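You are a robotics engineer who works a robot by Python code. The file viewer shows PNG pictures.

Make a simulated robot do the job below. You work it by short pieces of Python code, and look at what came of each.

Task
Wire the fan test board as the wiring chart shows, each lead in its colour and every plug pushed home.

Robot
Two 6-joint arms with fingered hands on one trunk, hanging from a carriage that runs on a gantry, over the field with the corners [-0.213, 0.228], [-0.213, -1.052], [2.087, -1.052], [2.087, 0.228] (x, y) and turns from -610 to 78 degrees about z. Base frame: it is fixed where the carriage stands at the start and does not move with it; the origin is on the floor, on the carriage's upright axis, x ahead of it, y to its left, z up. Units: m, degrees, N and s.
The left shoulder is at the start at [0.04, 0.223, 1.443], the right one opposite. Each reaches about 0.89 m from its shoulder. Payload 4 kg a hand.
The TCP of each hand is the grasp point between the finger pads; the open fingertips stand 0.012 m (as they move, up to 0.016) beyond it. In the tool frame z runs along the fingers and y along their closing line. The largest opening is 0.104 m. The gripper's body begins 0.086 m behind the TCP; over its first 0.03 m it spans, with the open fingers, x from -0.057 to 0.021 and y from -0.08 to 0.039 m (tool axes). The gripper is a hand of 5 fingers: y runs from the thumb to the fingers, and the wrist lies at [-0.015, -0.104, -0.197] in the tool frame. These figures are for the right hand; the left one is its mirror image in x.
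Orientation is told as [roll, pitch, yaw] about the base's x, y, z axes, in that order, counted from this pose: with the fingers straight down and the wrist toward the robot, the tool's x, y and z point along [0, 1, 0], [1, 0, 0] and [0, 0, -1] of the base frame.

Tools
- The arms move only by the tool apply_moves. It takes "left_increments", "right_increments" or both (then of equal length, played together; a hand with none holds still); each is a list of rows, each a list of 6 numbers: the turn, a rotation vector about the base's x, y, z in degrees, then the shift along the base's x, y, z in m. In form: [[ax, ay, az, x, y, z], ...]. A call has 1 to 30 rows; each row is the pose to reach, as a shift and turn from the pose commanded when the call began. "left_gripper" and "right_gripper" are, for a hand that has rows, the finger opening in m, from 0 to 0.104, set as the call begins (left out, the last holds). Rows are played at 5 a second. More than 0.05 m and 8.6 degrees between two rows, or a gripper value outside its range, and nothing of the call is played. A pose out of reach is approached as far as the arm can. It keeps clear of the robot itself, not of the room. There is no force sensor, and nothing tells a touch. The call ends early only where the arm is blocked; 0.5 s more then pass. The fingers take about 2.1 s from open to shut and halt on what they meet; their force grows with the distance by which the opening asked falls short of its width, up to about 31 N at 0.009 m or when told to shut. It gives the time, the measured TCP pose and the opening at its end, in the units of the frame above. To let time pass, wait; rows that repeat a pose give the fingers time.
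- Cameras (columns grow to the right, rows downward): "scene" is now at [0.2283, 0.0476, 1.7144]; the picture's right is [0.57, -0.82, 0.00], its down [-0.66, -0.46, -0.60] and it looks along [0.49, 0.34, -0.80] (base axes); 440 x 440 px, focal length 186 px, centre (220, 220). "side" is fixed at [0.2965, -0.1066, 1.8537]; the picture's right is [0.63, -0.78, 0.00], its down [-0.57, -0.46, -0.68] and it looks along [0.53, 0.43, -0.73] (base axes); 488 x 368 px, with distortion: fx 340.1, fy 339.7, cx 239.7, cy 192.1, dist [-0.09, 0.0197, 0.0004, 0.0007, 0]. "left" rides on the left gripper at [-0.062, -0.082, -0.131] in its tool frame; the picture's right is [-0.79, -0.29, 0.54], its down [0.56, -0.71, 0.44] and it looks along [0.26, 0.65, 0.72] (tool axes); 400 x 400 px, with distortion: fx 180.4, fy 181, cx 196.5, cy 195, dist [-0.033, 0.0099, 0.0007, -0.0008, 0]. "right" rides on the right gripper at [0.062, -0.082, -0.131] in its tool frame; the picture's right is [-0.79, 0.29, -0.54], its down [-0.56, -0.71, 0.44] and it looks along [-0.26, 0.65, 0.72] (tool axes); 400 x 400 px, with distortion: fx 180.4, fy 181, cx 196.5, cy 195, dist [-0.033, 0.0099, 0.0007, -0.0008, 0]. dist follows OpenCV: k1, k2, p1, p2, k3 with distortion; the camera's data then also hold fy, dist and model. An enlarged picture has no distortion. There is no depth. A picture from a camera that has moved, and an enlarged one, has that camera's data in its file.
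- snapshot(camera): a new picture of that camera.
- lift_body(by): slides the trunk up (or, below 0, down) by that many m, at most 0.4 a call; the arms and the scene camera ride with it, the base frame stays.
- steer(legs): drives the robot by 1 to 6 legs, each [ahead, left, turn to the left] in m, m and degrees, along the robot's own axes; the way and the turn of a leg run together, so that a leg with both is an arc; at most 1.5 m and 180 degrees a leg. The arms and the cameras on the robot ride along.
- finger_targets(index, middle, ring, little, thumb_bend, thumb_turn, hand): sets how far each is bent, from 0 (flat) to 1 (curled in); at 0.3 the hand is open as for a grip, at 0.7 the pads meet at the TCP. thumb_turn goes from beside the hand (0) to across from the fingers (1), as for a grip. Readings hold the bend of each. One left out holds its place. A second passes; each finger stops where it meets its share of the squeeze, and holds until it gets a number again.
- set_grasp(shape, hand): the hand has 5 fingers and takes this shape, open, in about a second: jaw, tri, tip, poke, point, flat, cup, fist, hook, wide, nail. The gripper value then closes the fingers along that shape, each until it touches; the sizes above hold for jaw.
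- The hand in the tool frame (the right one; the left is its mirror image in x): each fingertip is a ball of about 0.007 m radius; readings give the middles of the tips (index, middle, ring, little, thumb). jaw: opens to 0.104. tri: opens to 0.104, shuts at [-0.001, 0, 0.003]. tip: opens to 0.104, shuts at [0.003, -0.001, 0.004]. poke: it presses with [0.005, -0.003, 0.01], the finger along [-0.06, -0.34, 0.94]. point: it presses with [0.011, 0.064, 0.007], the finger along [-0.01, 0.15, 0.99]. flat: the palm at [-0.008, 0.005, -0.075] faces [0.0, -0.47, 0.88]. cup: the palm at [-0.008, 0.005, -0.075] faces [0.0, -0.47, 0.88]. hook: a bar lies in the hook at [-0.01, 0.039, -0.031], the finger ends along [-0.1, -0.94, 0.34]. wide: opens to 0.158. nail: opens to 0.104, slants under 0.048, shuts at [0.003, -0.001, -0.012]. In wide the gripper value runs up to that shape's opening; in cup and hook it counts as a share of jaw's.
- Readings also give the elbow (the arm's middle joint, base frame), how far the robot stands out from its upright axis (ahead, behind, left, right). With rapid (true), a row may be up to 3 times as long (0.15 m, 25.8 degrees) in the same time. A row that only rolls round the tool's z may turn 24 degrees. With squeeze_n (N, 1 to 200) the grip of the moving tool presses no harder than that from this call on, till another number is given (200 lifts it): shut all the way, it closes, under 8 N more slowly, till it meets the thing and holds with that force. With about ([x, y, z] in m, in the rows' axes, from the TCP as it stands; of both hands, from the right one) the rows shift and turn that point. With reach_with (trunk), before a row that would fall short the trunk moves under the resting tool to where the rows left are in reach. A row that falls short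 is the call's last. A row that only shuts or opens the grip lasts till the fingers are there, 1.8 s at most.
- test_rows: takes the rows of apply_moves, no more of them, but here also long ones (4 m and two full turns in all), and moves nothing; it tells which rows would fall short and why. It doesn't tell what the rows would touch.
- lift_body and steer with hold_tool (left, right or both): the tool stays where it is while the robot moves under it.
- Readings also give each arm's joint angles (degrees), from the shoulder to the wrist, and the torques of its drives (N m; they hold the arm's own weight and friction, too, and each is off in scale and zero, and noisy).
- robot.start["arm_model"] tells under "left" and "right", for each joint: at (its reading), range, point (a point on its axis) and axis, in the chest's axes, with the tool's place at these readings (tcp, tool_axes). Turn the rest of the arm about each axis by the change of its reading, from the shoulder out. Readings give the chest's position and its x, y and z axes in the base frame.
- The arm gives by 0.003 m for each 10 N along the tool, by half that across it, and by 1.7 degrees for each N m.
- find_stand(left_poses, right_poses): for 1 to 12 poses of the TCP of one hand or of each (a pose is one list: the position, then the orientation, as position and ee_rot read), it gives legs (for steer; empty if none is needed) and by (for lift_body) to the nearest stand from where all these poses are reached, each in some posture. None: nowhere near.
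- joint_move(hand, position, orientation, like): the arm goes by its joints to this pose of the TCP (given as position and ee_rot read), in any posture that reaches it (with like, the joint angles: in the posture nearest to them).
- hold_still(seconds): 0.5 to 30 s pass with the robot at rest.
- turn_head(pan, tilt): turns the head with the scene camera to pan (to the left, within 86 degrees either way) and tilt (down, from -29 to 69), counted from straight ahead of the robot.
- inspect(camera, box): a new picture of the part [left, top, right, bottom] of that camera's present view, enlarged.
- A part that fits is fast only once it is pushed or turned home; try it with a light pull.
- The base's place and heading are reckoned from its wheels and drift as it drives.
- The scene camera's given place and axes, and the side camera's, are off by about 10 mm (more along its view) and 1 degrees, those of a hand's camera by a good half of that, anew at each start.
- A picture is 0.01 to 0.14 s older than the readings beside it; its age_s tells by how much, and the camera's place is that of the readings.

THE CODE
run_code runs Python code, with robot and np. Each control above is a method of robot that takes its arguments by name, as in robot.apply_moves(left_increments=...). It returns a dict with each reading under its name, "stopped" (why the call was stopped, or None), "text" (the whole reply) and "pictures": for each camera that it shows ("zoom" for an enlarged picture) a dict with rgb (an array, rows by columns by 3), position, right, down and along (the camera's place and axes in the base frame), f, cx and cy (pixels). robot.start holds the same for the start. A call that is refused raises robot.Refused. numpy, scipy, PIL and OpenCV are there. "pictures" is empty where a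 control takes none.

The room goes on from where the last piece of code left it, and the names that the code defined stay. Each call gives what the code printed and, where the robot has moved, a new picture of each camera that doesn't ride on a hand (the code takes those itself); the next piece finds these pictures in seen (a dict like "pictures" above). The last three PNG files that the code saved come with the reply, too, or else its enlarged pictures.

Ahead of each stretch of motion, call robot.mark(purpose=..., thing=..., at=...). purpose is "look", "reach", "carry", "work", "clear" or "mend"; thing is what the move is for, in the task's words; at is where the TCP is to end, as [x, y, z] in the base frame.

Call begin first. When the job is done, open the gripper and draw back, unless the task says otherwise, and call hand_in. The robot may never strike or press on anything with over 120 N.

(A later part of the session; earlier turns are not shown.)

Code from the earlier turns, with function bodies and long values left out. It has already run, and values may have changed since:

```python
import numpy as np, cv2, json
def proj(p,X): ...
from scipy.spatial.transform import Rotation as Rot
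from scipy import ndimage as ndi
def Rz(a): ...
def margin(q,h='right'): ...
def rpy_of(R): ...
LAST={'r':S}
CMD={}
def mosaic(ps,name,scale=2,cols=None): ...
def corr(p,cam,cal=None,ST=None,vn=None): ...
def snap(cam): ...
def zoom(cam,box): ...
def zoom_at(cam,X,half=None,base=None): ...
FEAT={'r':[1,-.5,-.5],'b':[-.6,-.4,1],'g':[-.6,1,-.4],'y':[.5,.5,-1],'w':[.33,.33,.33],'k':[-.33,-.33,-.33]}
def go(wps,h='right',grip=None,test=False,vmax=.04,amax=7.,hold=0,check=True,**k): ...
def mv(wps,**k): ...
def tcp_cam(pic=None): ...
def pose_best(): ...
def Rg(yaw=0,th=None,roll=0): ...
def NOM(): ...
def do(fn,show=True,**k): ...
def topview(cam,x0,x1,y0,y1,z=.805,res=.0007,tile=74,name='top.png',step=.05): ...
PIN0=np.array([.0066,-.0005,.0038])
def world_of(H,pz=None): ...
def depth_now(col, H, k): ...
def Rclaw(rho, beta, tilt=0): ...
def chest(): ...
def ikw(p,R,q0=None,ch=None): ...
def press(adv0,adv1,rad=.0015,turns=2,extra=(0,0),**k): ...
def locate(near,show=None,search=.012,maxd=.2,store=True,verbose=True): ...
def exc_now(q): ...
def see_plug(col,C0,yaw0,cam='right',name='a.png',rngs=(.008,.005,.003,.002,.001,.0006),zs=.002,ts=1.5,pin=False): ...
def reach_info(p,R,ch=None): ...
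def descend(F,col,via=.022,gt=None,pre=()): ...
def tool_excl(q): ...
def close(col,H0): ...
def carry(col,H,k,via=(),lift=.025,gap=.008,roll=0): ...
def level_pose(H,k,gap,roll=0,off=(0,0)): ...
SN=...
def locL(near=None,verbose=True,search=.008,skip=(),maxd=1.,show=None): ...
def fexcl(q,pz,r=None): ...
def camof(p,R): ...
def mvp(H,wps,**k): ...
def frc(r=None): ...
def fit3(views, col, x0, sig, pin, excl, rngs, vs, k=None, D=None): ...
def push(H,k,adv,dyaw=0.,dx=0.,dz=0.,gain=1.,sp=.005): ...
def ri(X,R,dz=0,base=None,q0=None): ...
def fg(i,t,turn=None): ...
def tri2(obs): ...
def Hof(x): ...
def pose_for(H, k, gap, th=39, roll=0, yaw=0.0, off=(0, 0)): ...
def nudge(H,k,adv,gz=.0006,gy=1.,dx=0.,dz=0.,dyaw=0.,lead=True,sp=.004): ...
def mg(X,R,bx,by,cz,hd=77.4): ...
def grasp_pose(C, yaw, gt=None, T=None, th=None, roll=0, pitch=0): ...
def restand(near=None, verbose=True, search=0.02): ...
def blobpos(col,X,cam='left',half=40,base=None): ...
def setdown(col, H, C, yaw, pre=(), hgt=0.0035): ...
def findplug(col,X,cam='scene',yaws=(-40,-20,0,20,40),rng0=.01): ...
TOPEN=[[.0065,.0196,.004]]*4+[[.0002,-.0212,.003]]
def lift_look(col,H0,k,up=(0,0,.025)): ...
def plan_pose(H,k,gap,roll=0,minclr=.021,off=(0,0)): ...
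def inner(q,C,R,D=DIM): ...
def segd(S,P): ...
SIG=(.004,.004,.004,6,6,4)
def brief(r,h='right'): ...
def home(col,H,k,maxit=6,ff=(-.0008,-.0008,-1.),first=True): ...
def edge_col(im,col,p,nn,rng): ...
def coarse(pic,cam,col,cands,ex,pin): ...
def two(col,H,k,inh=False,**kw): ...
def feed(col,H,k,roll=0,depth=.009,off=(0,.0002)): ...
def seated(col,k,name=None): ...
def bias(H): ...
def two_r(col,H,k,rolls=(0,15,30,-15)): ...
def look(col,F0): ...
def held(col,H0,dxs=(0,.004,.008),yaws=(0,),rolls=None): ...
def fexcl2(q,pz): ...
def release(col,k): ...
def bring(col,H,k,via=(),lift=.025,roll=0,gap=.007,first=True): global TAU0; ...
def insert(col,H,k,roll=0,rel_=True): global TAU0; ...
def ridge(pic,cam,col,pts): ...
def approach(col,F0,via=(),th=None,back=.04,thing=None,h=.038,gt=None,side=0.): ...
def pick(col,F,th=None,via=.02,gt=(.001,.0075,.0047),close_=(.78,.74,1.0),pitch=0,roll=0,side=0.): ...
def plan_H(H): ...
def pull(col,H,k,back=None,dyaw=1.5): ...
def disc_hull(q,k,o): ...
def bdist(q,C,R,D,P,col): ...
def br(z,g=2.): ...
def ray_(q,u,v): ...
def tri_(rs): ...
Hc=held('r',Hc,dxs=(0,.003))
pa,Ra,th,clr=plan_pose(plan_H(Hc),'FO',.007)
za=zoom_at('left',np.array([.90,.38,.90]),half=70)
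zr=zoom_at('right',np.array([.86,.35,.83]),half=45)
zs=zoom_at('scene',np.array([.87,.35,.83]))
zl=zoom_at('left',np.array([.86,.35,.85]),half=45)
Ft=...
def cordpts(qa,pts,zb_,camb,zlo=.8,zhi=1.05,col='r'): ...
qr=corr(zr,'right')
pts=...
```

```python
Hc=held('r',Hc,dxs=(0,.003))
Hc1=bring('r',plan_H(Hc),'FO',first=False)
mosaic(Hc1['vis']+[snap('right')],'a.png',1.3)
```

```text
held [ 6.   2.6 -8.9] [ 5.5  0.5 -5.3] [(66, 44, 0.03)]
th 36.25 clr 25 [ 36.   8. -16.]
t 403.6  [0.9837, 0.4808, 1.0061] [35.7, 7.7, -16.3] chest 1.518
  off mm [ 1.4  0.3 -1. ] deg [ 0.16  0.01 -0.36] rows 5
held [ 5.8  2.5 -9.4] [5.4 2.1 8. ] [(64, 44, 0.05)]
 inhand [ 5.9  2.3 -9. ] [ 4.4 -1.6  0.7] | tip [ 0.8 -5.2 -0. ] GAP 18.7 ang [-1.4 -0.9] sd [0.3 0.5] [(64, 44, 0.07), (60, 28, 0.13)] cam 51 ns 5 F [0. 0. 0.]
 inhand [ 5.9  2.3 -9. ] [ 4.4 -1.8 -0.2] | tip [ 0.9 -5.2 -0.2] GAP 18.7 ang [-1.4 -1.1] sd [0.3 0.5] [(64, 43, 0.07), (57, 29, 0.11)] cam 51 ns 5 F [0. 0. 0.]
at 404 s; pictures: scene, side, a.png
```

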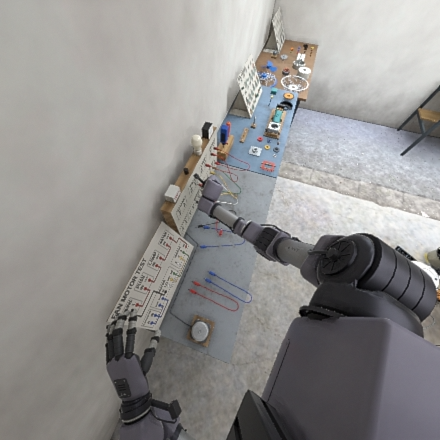

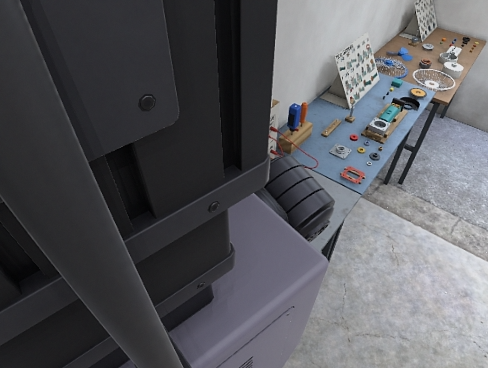

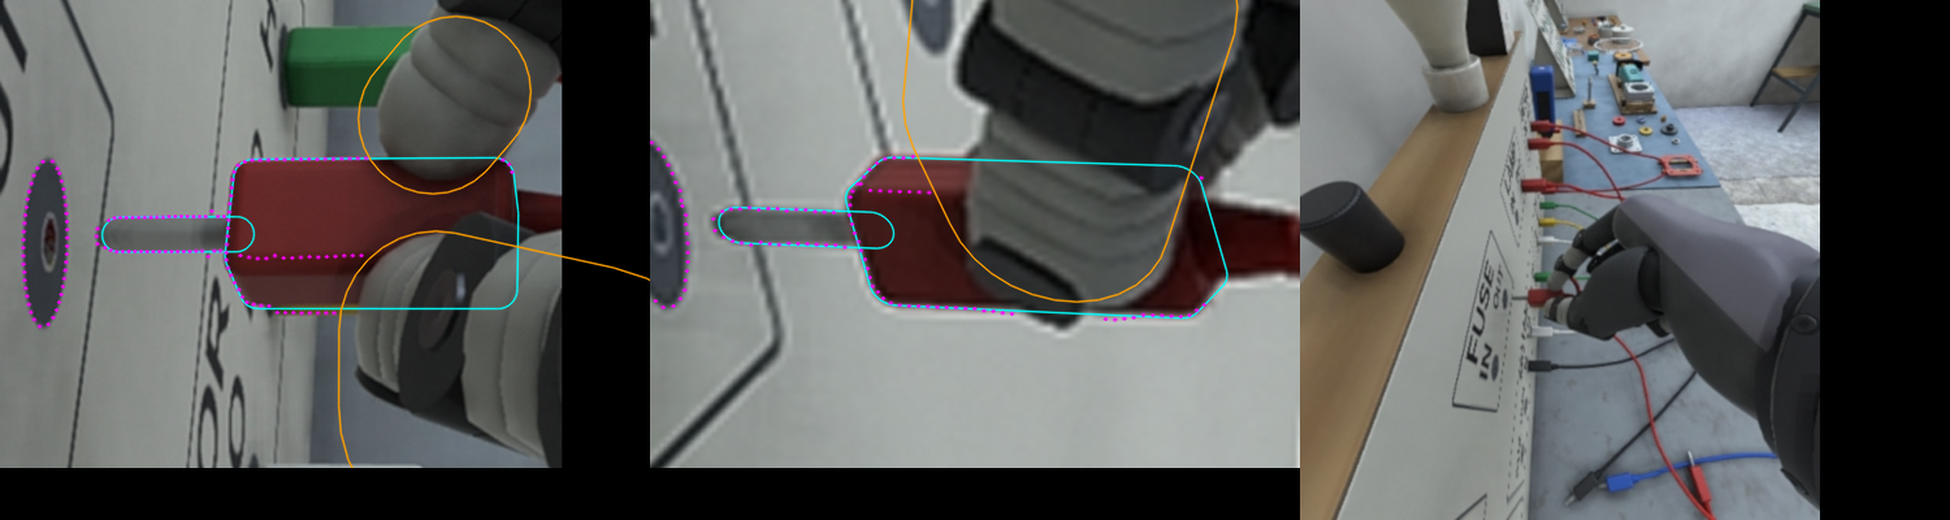

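```python
Hx,ok=insert('r',Hc1,'FO');print(ok)
```

```text
t 405.0  [0.9832, 0.4895, 1.0057] [36.4, 8.0, -15.1] chest 1.518
  off mm [ 0.7 -6.9 -1.8] deg [-0.58  0.24 -0.39] rows 6
 inhand [ 6.3  1.8 -9. ] [ 4.7 -2.  -4.4] | tip [0.1 4.1 0. ] GAP 9.4 ang [ 0.1 -0.7] sd [0.5 0.5] [(62, 0, 0.04), (59, 0, 0.11)] cam 45 ns 5 F [-1.   3.3 -0.3]
t 406.4  [0.9822, 0.5006, 1.0053] [36.3, 7.9, -16.1] chest 1.518
  off mm [ 1.3 -6.5 -1.3] deg [-0.2   0.   -0.13] rows 6
 inhand [ 6.6  0.7 -7.9] [ 5.7  1.9 -6.4] | tip [-0.  13.2  0.6] GAP 0.2 ang [-0.1  3.1] sd [0.7 0.7] [(54, 0, 0.03), (49, 0, 0.11)] cam 35 ns 4 F [-2.7 10.3 -3.3]
t 407.7  [0.9822, 0.4976, 1.0051] [36.7, 7.8, -14.4] chest 1.518
  off mm [-0.7  5.6 -0.8] deg [ 0.1  -0.02  0.1 ] rows 4
 inhand [ 6.9  2.5 -8.5] [ 2.4 -0.6 -5. ] | tip [ 0.3 13.4  0.2] GAP 0.1 ang [-1.4  0.9] sd [0.6 0.6] [(63, 0, 0.03), (57, 0, 0.09)] cam 38 ns 4 F [-1.2 -0.4 -0.5]
t 409.0 [0.6, 1.0, 1.0, 1.0, 0.6, 1.0] [0.0071, 0.0218, 0.0045] [-0.0005, -0.0213, 0.0023]
True
at 409 s; pictures: scene, side, a.png
```

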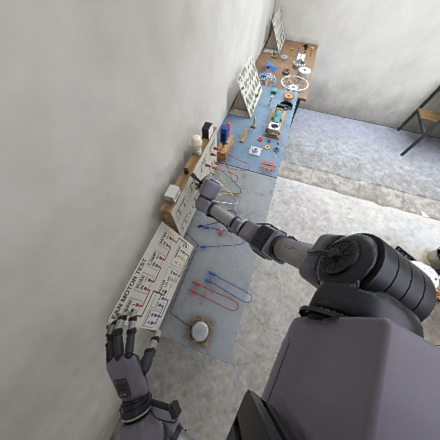

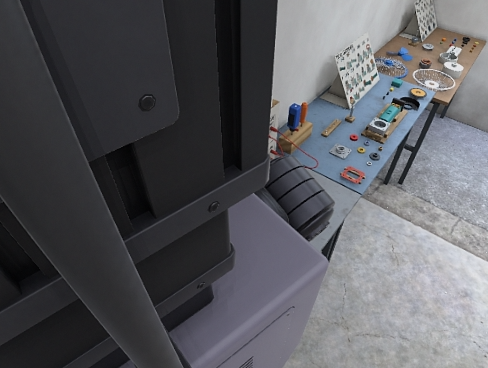

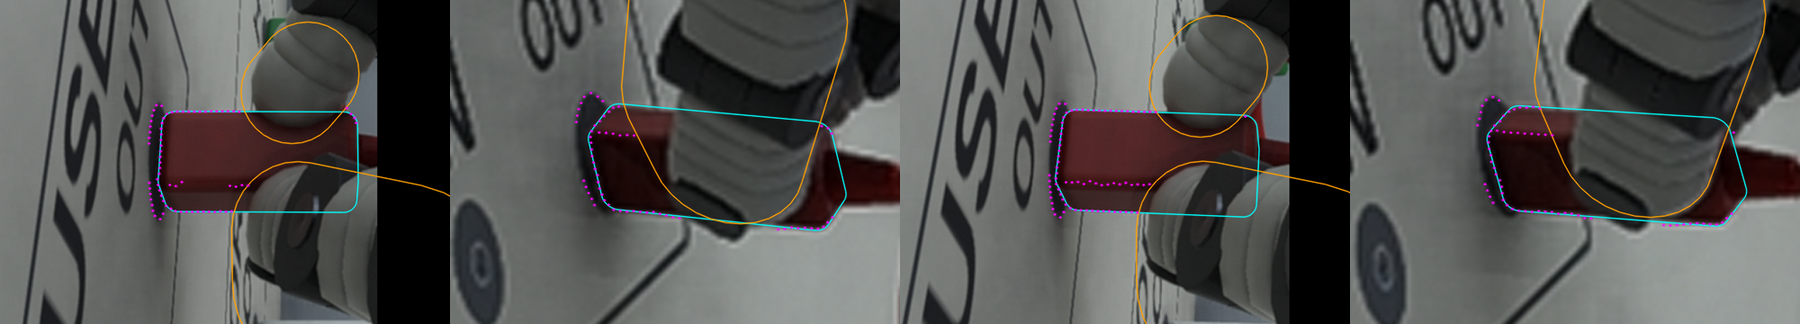

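```python
Hs=two('r',Hx,'FO',inh=True,sig=SIG);S=seated('r','FO');S2=seated('r','LO')
zr=zoom_at('right',np.array([.86,.35,.82]),half=45);zs=zoom_at('scene',np.array([.87,.35,.83]))
Ft=None
for y in(-90,-75,-60):
    G=fit3([(zr,'right')],'r',np.r_[.857,.333,.8065,y,0,0],(.02,.02,.001,25,3,10),False,None,(.008,.005,.003,.002,.001),[.0002])
    if Ft is None or G['score']>Ft['score']: Ft=G
print(Ft['x'].round(4),Ft['rr'])
mosaic(Hs['vis']+[S['vis'][0],br(zr,1.3),br(zs,1.2),Ft['vis'][0]],'a.png',1.3,3)
```

```text
inhand [ 6.7  3.3 -7.8] [ 1.6 -1.9 -2.7] | tip [ 0.5 13.3 -0.1] GAP 0.1 ang [-2.2 -0.4] sd [0.4 0.6] [(107, 0, 0.09), (27, 0, 0.12)] cam 39 ns 4 F [ 1.2  2.3 -1.5]
FO seated gap -0.22 [0.1 0.6 0.9] [(57, 0, 0.09)]
LO seated gap 0.30 [  0.   -0.  -12.3] [(24, 0, 0.08)]
[  0.8557   0.3339   0.8059 -83.1296  -0.4934   0.9504] [(171, 0, 0.05)]
at 409 s; pictures: a.png
```

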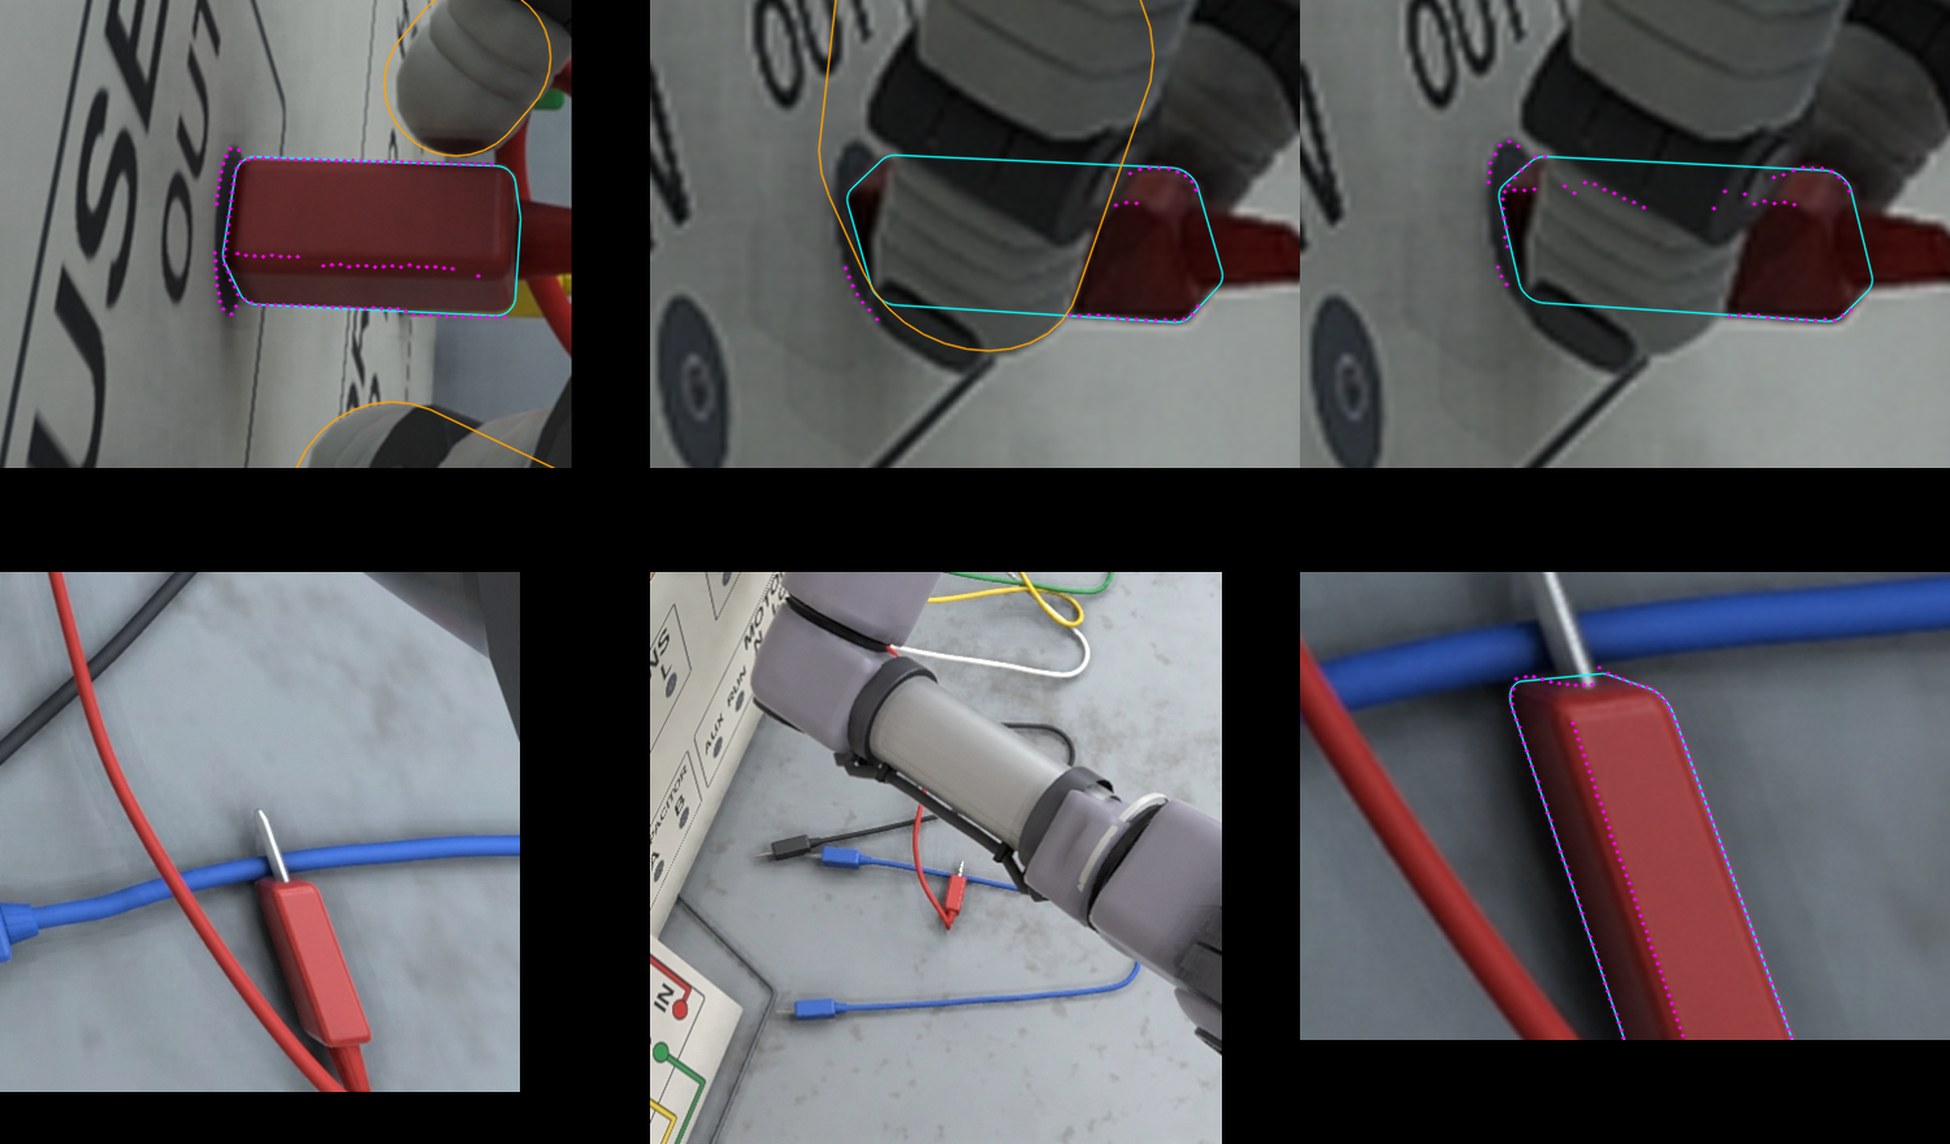

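```python
def qsol(X,R,bx,by,cz,hd=77.4):
    out=[]
    for q_ in([0,20,85,-30,-55,110],[-25,40,110,-20,-50,130],[0,20,85,150,55,-70],[0,20,85,-150,55,-70],[0,0,90,30,-40,160]):
        q,e=ikw(np.array(X,float),R,q0=np.array(q_,float),ch=(np.array([bx,by,cz]),hd))
        if e<.001 and not any(np.abs(q-o).max()<2 for o in out): out.append(q)
    return [(q.round().astype(int).tolist(),round(margin(q))) for q in out]
X_=[.848,.333,.812]
for cz in(1.518,1.36,1.25):
  for y in(-45,-60,-75,-83):
    print(cz,y,qsol(X_,Rg(y,33),.33,.045,cz))
print(LAST['r']['right_joint angles'])
mosaic([snap('right')],'a.png',1)
```

```text
1.518 -45 [([9, 13, 52, 148, 67, -22], 16)]
1.518 -60 [([19, 12, 38, 149, 71, -10], 15)]
1.518 -75 []
1.518 -83 []
1.36 -45 [([-2, 4, 83, -38, -86, 151], 21), ([-3, 21, 96, 159, 96, -35], 5)]
1.36 -60 [([5, 3, 77, -36, -95, 162], 10), ([4, 19, 89, 158, 104, -25], 6)]
1.36 -75 [([10, 18, 80, 160, 111, -14], 4)]
1.36 -83 [([14, 18, 75, 162, 113, -8], 2)]
1.25 -45 [([-1, 6, 103, -37, -102, 138], 13)]
1.25 -60 [([5, 5, 96, -38, -111, 149], 4)]
1.25 -75 []
1.25 -83 []
[17.5, 19.5, 0.0, 60.2, -16.9, -48.2, 113.6]
at 409 s; pictures: a.png
```

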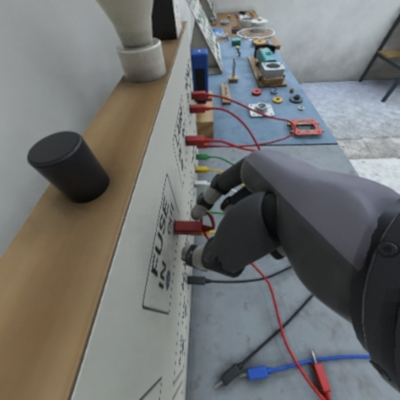

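```python
for cz in(1.36,1.31):
  for th in(33,29,25):
    print(cz,th,[(y,[mg(np.array([.846,.333,.812])-Rg(y,th)[:,2]*h,Rg(y,th),.33,.0466,cz,77.2) for h in(0,.06)]) for y in(-68,-72,-76,-80)])
for ro in(-10,10):
    print(ro,[(y,mg([.846,.333,.812],Rg(y,29,ro),.33,.0466,1.34,77.2)) for y in(-72,-76,-80)])
print(qsol([.846,.333,.812],Rg(-74,28),.33,.0466,1.33,77.2))
mosaic([snap('right')],'a.png',1)
```

```text
1.36 33 [(-68, [4, 7]), (-72, [1, 5]), (-76, [-1, 2]), (-80, [-1, -1])]
1.36 29 [(-68, [7, 4]), (-72, [3, 2]), (-76, [0, -1]), (-80, [-1, -1])]
1.36 25 [(-68, [9, 1]), (-72, [6, -1]), (-76, [2, -1]), (-80, [-1, -1])]
1.31 33 [(-68, [8, 0]), (-72, [6, -1]), (-76, [3, -1]), (-80, [-1, -1])]
1.31 29 [(-68, [5, -1]), (-72, [3, -1]), (-76, [1, -1]), (-80, [-1, -1])]
1.31 25 [(-68, [3, -1]), (-72, [1, -1]), (-76, [-1, -1]), (-80, [-1, -1])]
-10 [(-72, 6), (-76, 3), (-80, -1)]
10 [(-72, 3), (-76, -1), (-80, -1)]
[([11, 5, 76, -28, -110, 167], 5)]
at 409 s; pictures: a.png
```

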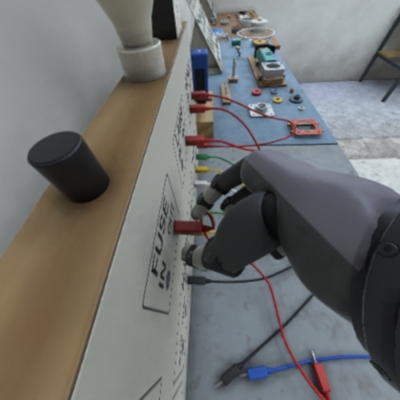

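```python
pg,Rn=grasp_pose(Ft['C'],-69,T=TOPEN,th=33);pa=pg-Rn[:,2]*.06;dz=1.345-chest()[0][2];p,R=tcp_cam();print(pg,pa,dz)
wps=[(p-R[:,2]*.04+[.002,0,0],R,.02),(np.array([.93,.42,1.05]),Rg(-30,35),.04),(pa-[0,0,dz],Rn,.04)]
CMD['right']=pose_best();print(go(wps,test=True))
robot.mark(purpose='reach',thing='red lead, second plug',at=pg.round(3).tolist())
r=mv(wps)
r=do('lift_body',show=False,by=round(dz,3));print(r['stopped'],tcp_cam()[0].round(4),chest(),r['right_joint angles'])
x=Ft['x'].copy();x[4:]=0;F=look('r',dict(C=Ft['C'],x=x))
mosaic([F['vis'][0],br(zoom('right',[110,170,230,290]),1.3),snap('right')],'a.png',1.3)
```

```text
[0.84479285 0.33071697 0.81216477] [0.81428499 0.3190061  0.86248501] -0.1733
('every row is in reach\nright fingertips at the last pose, as now bent (base frame): [[0.826, 0.299, 1.032], [0.775, 0.307, 1.079], [0.758, 0.307, 1.075], [0.741, 0.307, 1.071], [0.812, 0.338, 1.035]]', 13)
t 412.0  [0.8131, 0.3165, 1.0327] [32.4, 7.0, -79.9] chest 1.518
  off mm [-1.1 -2.4 -3.1] deg [-0.02 -0.08 -0.07] rows 13
None [0.8148 0.3182 0.863 ] (array([0.3313547 , 0.04714511, 1.346     ]), 77.2) [4.1, -0.4, 0.0, 89.2, -39.7, -110.6, 161.5]
plug [0.8558 0.3322 0.8057] [-82.9  -0.    0. ] [(114, 0, 0.02)]
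at 415 s; pictures: scene, side, a.png
```

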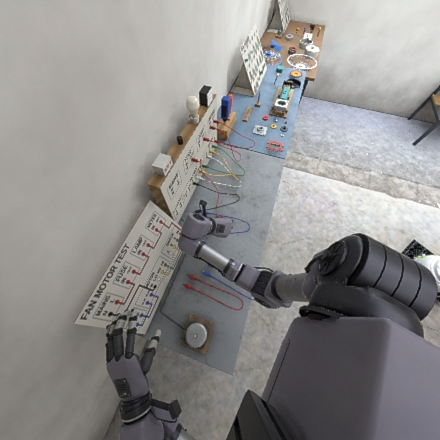

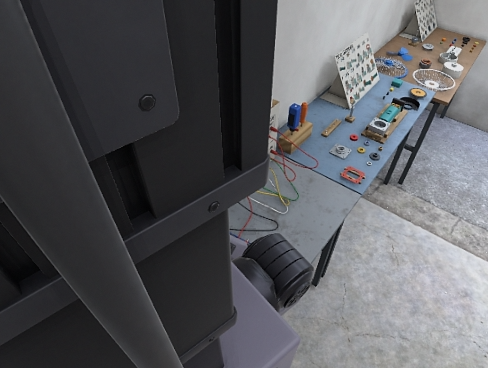

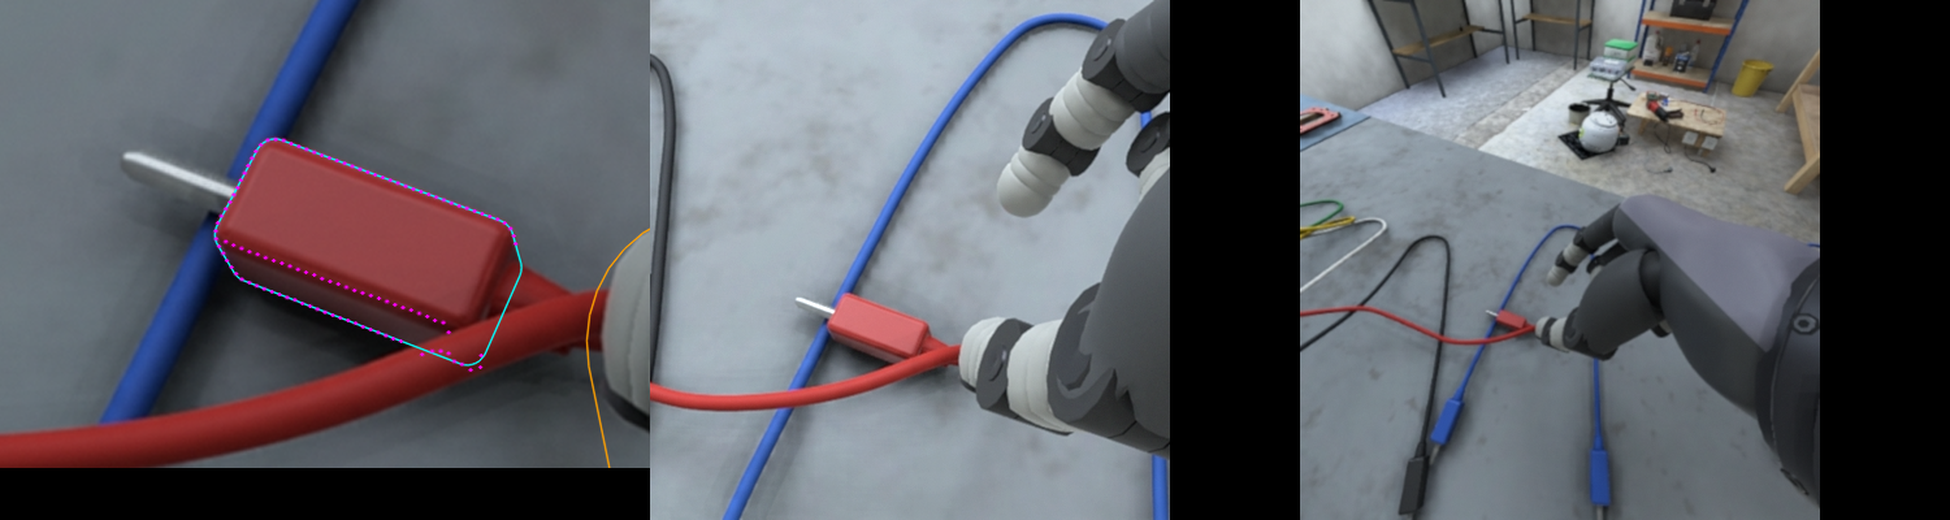

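```python
for yw in(-75,-74,-73,-72,-70):
    pg,Rn=grasp_pose(F['C'],yw,(.0005,.006,.0047),th=33);CMD['right']=pose_best()
    wps=[(pg-Rn[:,2]*.03,Rn,.02),(pg,Rn,.011)];tx=go(wps,test=True)[0];print(yw,tx[:60],mg(pg,Rn,*chest()[0],77.2))
    if 'short' not in tx and mg(pg,Rn,*chest()[0],77.2)>=2: break
r=mv(wps);print(r['right_joint angles'])
z=zoom('right',[140,199,207,266]);pz=tcp_cam(z);p,R=pz
G=fit3([(z,'right')],'r',F['x'],(.004,.004,.0008,8,2,2),True,lambda q:fexcl(q,pz)[:1],(.004,.003,.002,.001,.0006),[.00002])
H0=dict(x=np.r_[NOM().T@(R.T@(G['C']-p)-PIN0),Rot.from_matrix(NOM().T@R.T@G['R']).as_euler('ZXY',degrees=True)]);print('open',(H0['x'][:3]*1000).round(1),H0['x'][3:].round(1),G['rr'])
mosaic([G['vis'][0],br(zoom('right',[110,170,230,290]),1.3),br(zoom_at('scene',np.array([.84,.34,.82])),1.2)],'a.png',1.3)
```

```text
-75 every row is in reach
right fingertips at the last pose, as  0
-74 every row is in reach
right fingertips at the last pose, as  1
-73 every row is in reach
right fingertips at the last pose, as  2
t 416.2  [0.8441, 0.3286, 0.8106] [32.3, 6.9, -83.8] chest 1.346
  off mm [-1.5 -1.1 -1.9] deg [-0.14  0.01  0.05] rows 6
[9.1, 3.1, 0.0, 74.0, -33.4, -104.4, 170.6]
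open [ 0.6  7.3 -6. ] [-15.9   3.8   1.9] [(30, 9, 0.05)]
at 416 s; pictures: scene, side, a.png
```

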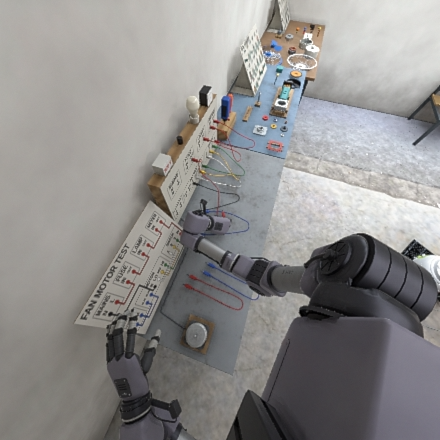

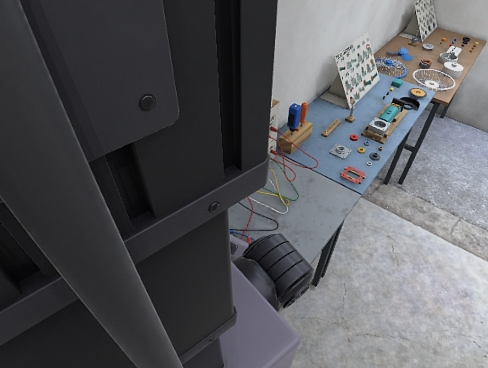

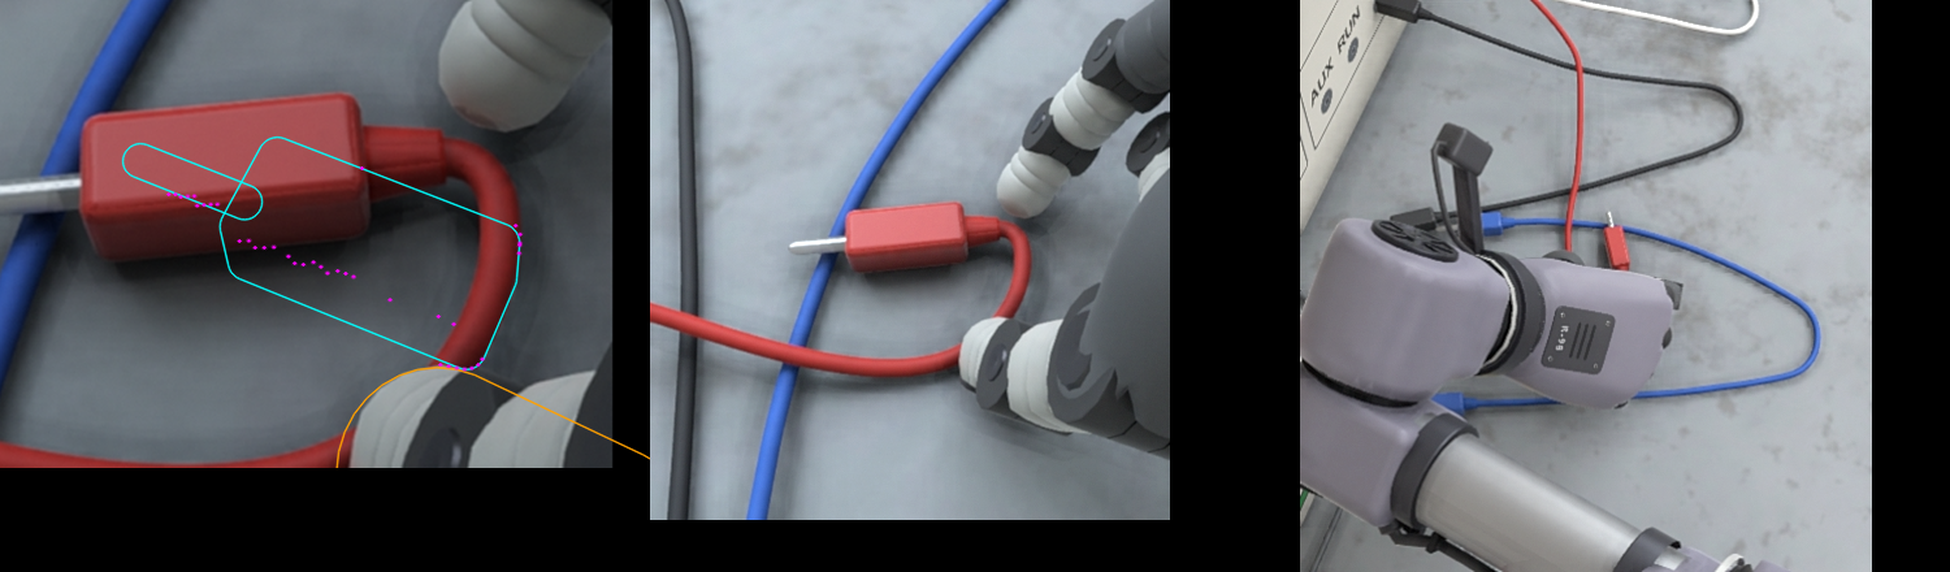

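```python
z=zoom('right',[128,195,198,265]);pz=tcp_cam(z);p,R=pz;best=None
for yw in(-68,-60):
  for d in(.010,.014):
    G=fit3([(z,'right')],'r',np.r_[F['C']+Rz(-73)@[.005,d,0],yw,0,0],(.006,.006,.0015,10,4,8),True,lambda q:fexcl(q,pz)[:1],(.006,.004,.003,.002,.001,.0006),[.00002])
    if best is None or G['score']>best['score']: best=G
G=best;print(G['x'].round(4),G['rr']);print('open',((NOM().T@(R.T@(G['C']-p)-PIN0))*1000).round(1))
T=np.array(LAST['r']['right_fingertips'])[[0,4]];print('tips',(p+T@R.T).round(4),LAST['r']['right_bend'])
pg,Rn=grasp_pose(G['C'],G['x'][3],(.001,.0075,.0047),th=33);print(pg,(pg+TOPEN[[0,4]]@Rn.T).round(4) if len(TOPEN)>2 else '',mg(pg,Rn,*chest()[0],77.2))
tv=topview('right',.81,.93,.29,.41,z=.803,res=.00015,tile=67,name='b.png',step=.01)
mosaic([G['vis'][0]],'a.png',1.5)
```

```text
[  0.8756   0.3306   0.8053 -60.1731  -0.1753   1.6157] [(122, 44, 0.07)]
open [ 7.3 23.1 -5.9]
tips [[0.8542 0.3108 0.8099]
 [0.8427 0.351  0.8123]] [0.6, 1.0, 1.0, 1.0, 0.6, 1.0]
Traceback (most recent call last):
  File "code216", line 8, in <module>
    pg,Rn=grasp_pose(G['C'],G['x'][3],(.001,.0075,.0047),th=33);print(pg,(pg+TOPEN[[0,4]]@Rn.T).round(4) if len(TOPEN)>2 else '',mg(pg,Rn,*chest()[0],77.2))
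                                                                             ~~~~~^^^^^^^
TypeError: list indices must be integers or slices, not list
at 416 s; pictures: 3286_zoom.png
```

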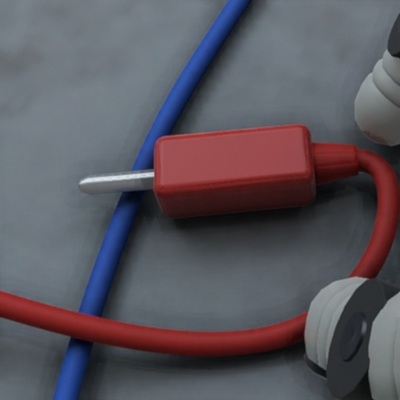

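```python
q=corr(z,'right')
for u,v in[(370,162),(388,195),(385,240),(365,275),(305,322),(260,338),(200,343),(120,333),(20,305)]:
    o,d=ray_(q,u,v);print((o+d*(.8025-o[2])/d[2]).round(4),(o+d*(.806-o[2])/d[2]).round(4))
TO_=np.array(LAST['r']['right_fingertips'])[[0,4]]
pg,Rn=grasp_pose(G['C']+[0,0,.0005],G['x'][3],(.001,.0075,.0047),th=33);print(pg,(pg+TO_@Rn.T).round(4),mg(pg,Rn,*chest()[0],77.2),p)
mosaic([G['vis'][0]],'a.png',1.5)
```

```text
[0.8546 0.318  0.8025] [0.8539 0.3195 0.806 ]
[0.849  0.3227 0.8025] [0.8483 0.3242 0.806 ]
[0.846  0.3308 0.8025] [0.8454 0.3321 0.806 ]
[0.8466 0.338  0.8025] [0.8461 0.3392 0.806 ]
[0.8526 0.3494 0.8025] [0.8519 0.3504 0.806 ]
[0.8583 0.3548 0.8025] [0.8574 0.3556 0.806 ]
[0.867  0.3595 0.8025] [0.866  0.3602 0.806 ]
[0.8801 0.3634 0.8025] [0.8788 0.364  0.806 ]
[0.8981 0.366  0.8025] [0.8965 0.3666 0.806 ]
[0.86479877 0.32559027 0.81258705] [[0.8788 0.3095 0.8105]
 [0.8586 0.3461 0.813 ]] 12 [0.84412364 0.32959475 0.81195448]
at 416 s; pictures: a.png
```

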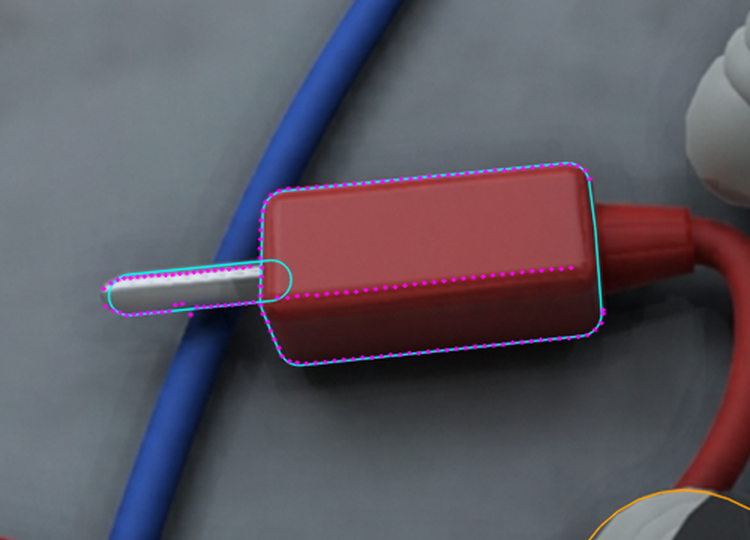

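```python
pg,Rn=grasp_pose(G['C']+[0,0,.0005],G['x'][3],(-.001,.007,.0047),th=33);p,R=tcp_cam()
robot.mark(purpose='mend',thing='red lead, second plug has rolled forward',at=pg.round(3).tolist())
r=mv([(p+[0,0,.010],R,.012),(pg+[0,0,.008],Rn,.014)])
z=zoom('right',[128,195,198,265]);pz=tcp_cam(z);p,R=pz
G2=fit3([(z,'right')],'r',G['x'],(.006,.006,.0015,10,4,8),True,lambda q:fexcl(q,pz),(.006,.004,.003,.002,.001,.0006),[.00002]);print(G2['x'].round(4),G2['rr'])
mosaic([G2['vis'][0],br(zoom('right',[110,170,230,290]),1.3)],'a.png',1.5)
```

```text
t 417.7  [0.8661, 0.3221, 0.8192] [32.0, 7.3, -71.2] chest 1.346
  off mm [-0.  -2.  -1.4] deg [ 0.15  0.39 -0.14] rows 5
[  0.8759   0.3285   0.805  -61.5184  -1.0112  -4.3628] [(15, 35, 0.02)]
at 418 s; pictures: scene, side, a.png
```

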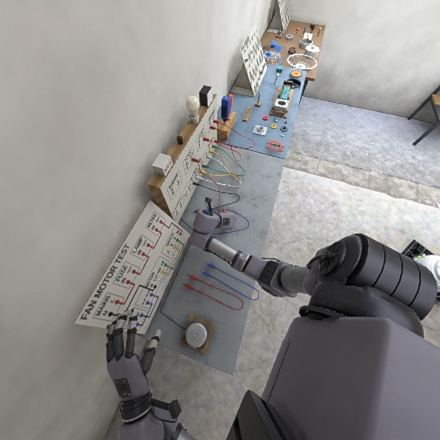

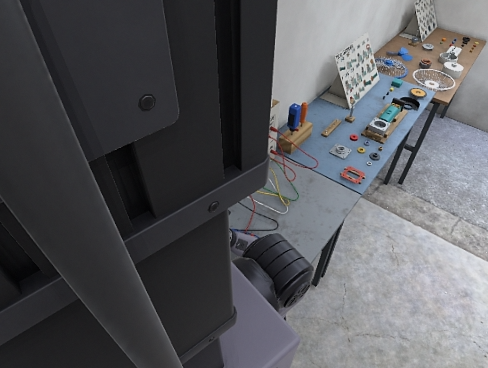

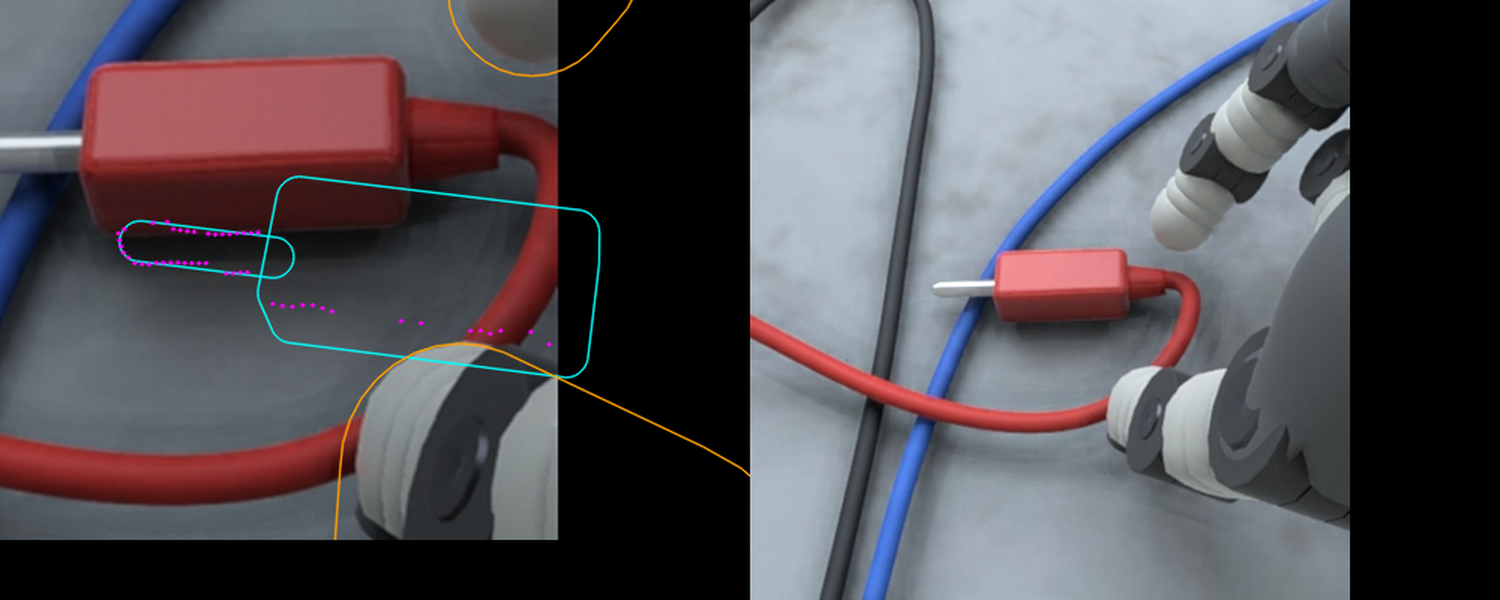

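```python
best=None
for d in(.012,.017):
    G3=fit3([(z,'right')],'r',np.r_[G['C']+Rz(-60)@[.008,d,0],-54,0,0],(.006,.006,.002,10,4,15),True,lambda q:fexcl(q,pz),(.006,.004,.003,.002,.001,.0006),[.00002])
    if best is None or G3['score']>best['score']: best=G3
G3=best;print(G3['x'].round(4),G3['rr']);T=np.array(LAST['r']['right_fingertips'])[[0,4]];print('tips',(p+T@R.T).round(4))
b=locL(verbose=False);zl=zoom_at('left',np.array([.865,.345,.815]),base=b);zs=zoom_at('scene',np.array([.87,.345,.815]));zd=zoom_at('side',np.array([.87,.345,.815]))
mosaic([G3['vis'][0],br(zl,1.4),br(zs,1.2),br(zd,1.2)],'a.png',2,2)
```

```text
[  0.8966   0.3284   0.8048 -51.4593  -0.257    9.3627] [(122, 44, 0.08)]
tips [[0.8815 0.3066 0.8171]
 [0.8614 0.3433 0.8198]]
at 418 s; pictures: a.png
```

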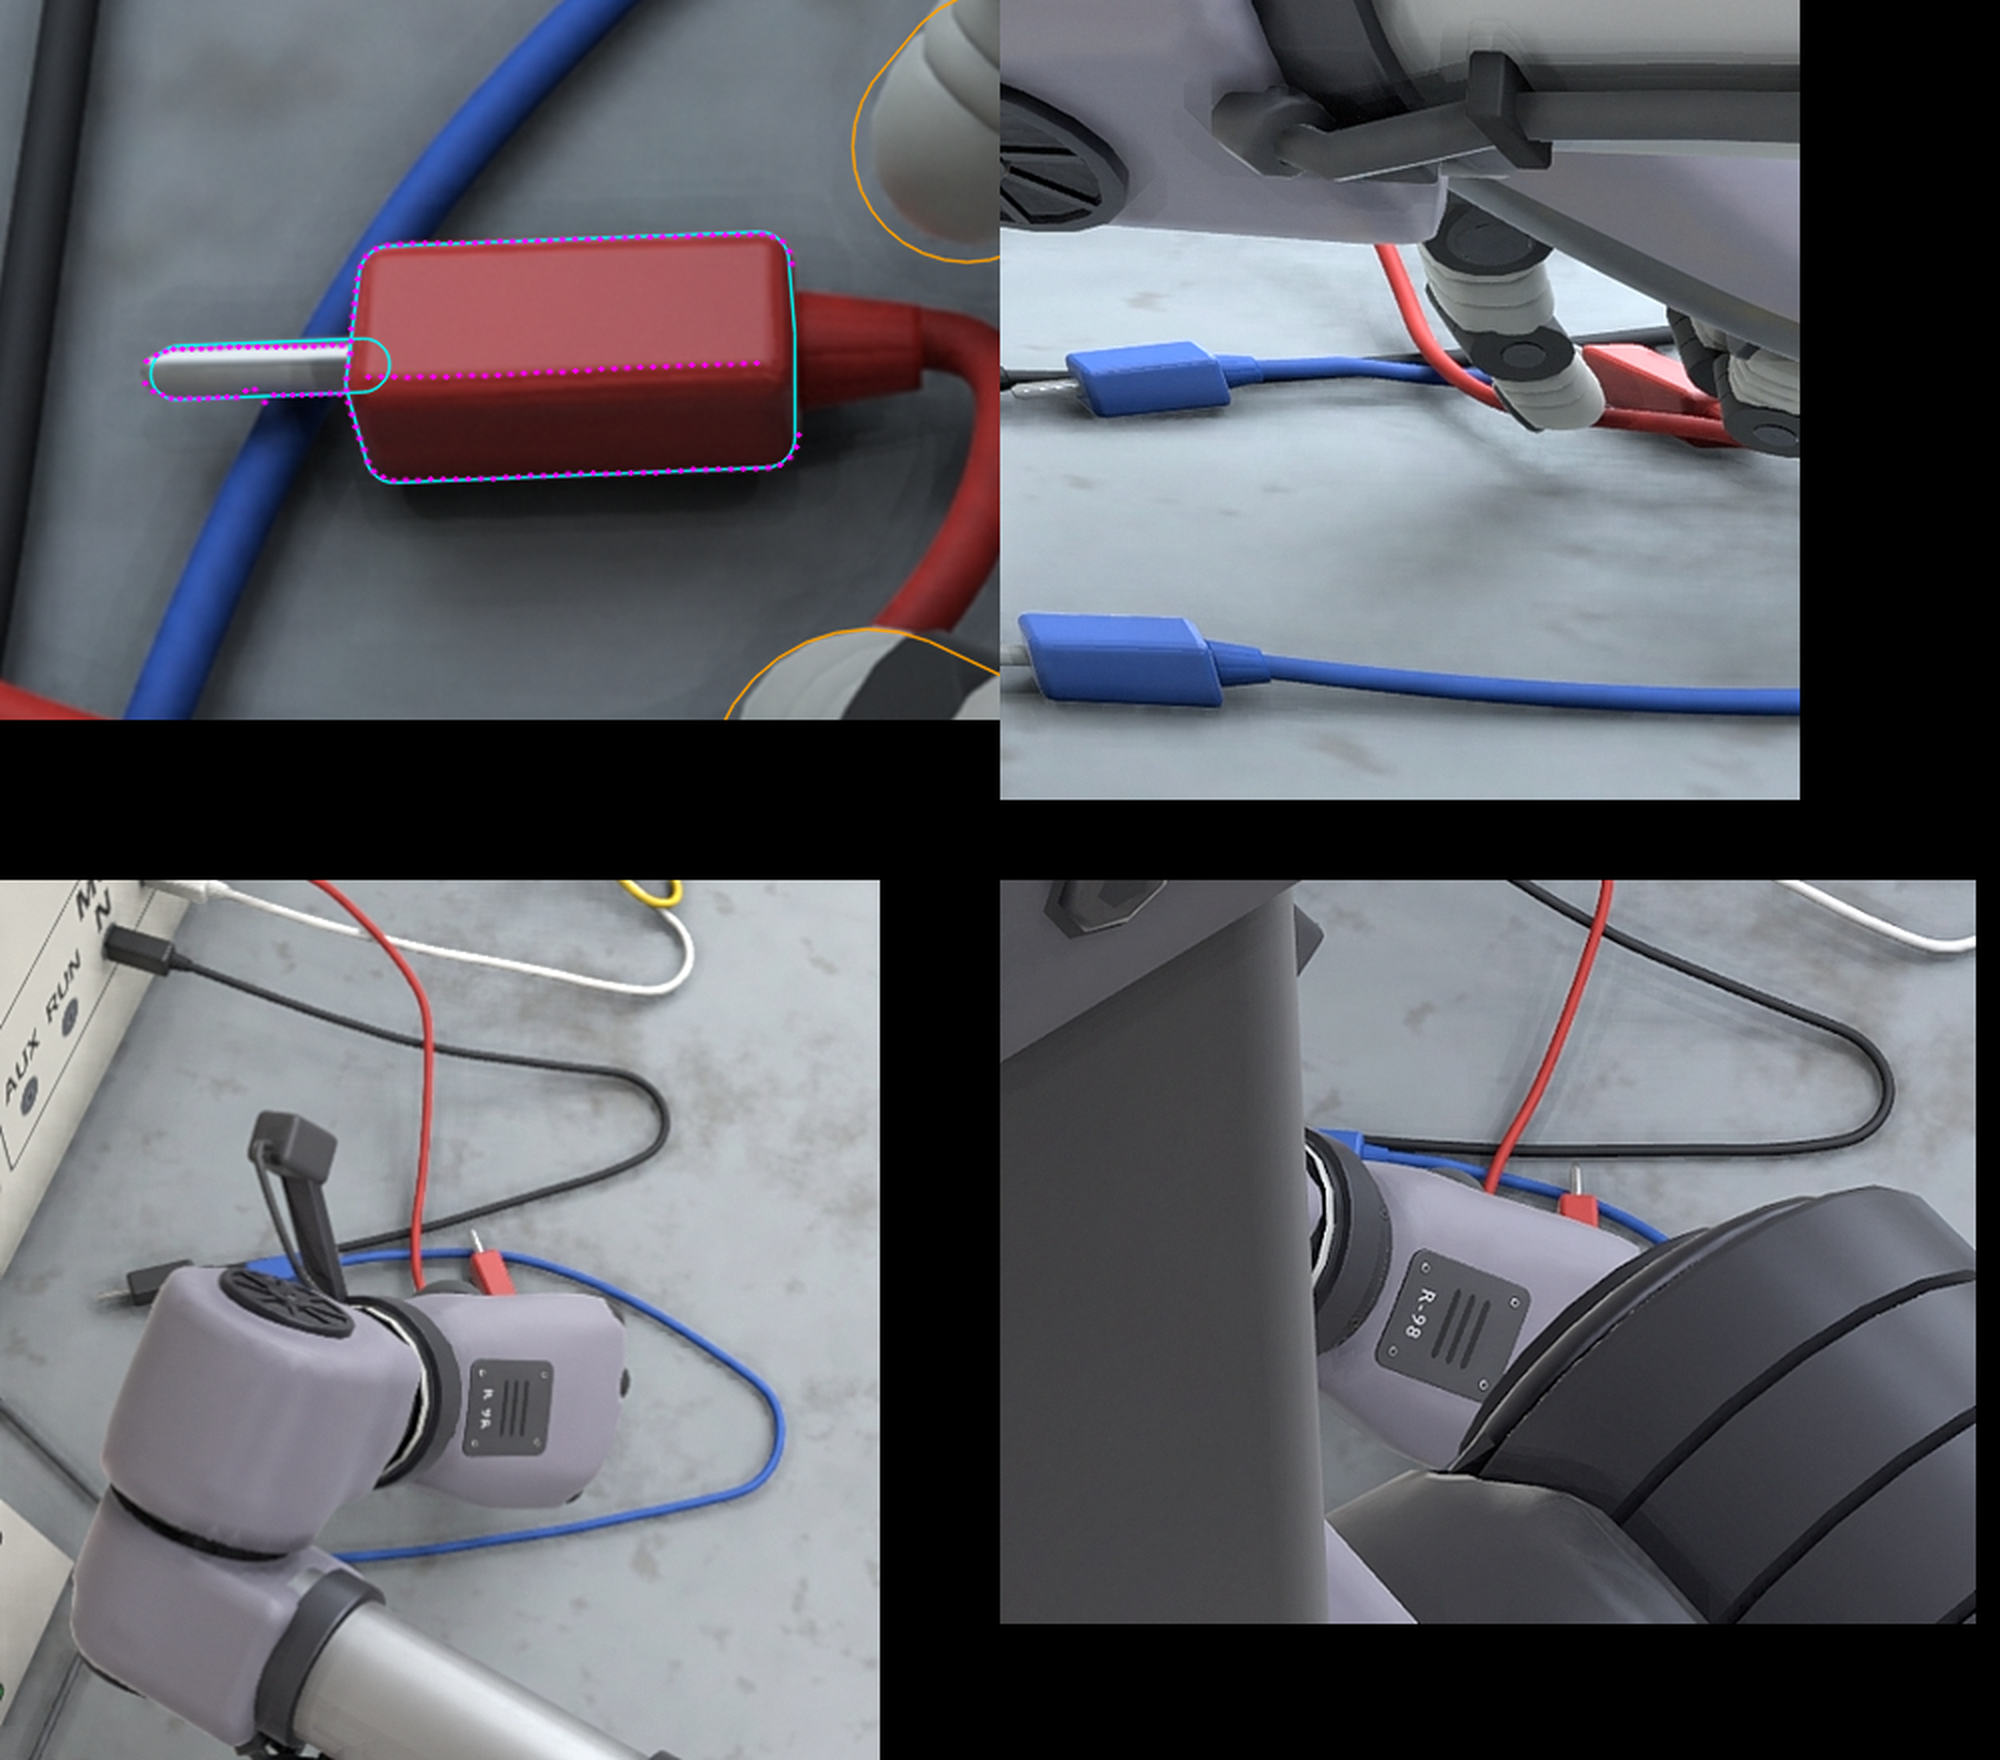

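```python
pg,Rn=grasp_pose(G3['C']+[0,0,.001],G3['x'][3],(0,.007,.0047),th=33);p,R=tcp_cam()
robot.mark(purpose='mend',thing='red lead, get the thumb inside the bend of its cord',at=pg.round(3).tolist())
r=mv([(p+[-.004,-.001,.014],R,.014),(p+[0,0,.028],R,.014),(pg+[-.004,-.003,.035],Rn,.016)])
x=G3['x'].copy();x[4:]=0;F=look('r',dict(C=G3['C'],x=x))
b=locL(verbose=False);zl=zoom_at('left',np.array([.875,.345,.82]),base=b);zr=zoom('right',[110,180,230,300])
mosaic([F['vis'][0],br(zl,1.4),br(zr,1.3)],'a.png',1.4)
```

```text
t 419.1  [0.881, 0.3181, 0.8465] [32.3, 7.1, -62.4] chest 1.346
  off mm [-2.6 -0.3 -1.1] deg [ 0.04  0.05 -0.09] rows 5
plug [0.8964 0.3309 0.8095] [-55.8   0.8   5.9] [(84, 0, 0.06)]
at 419 s; pictures: scene, side
```

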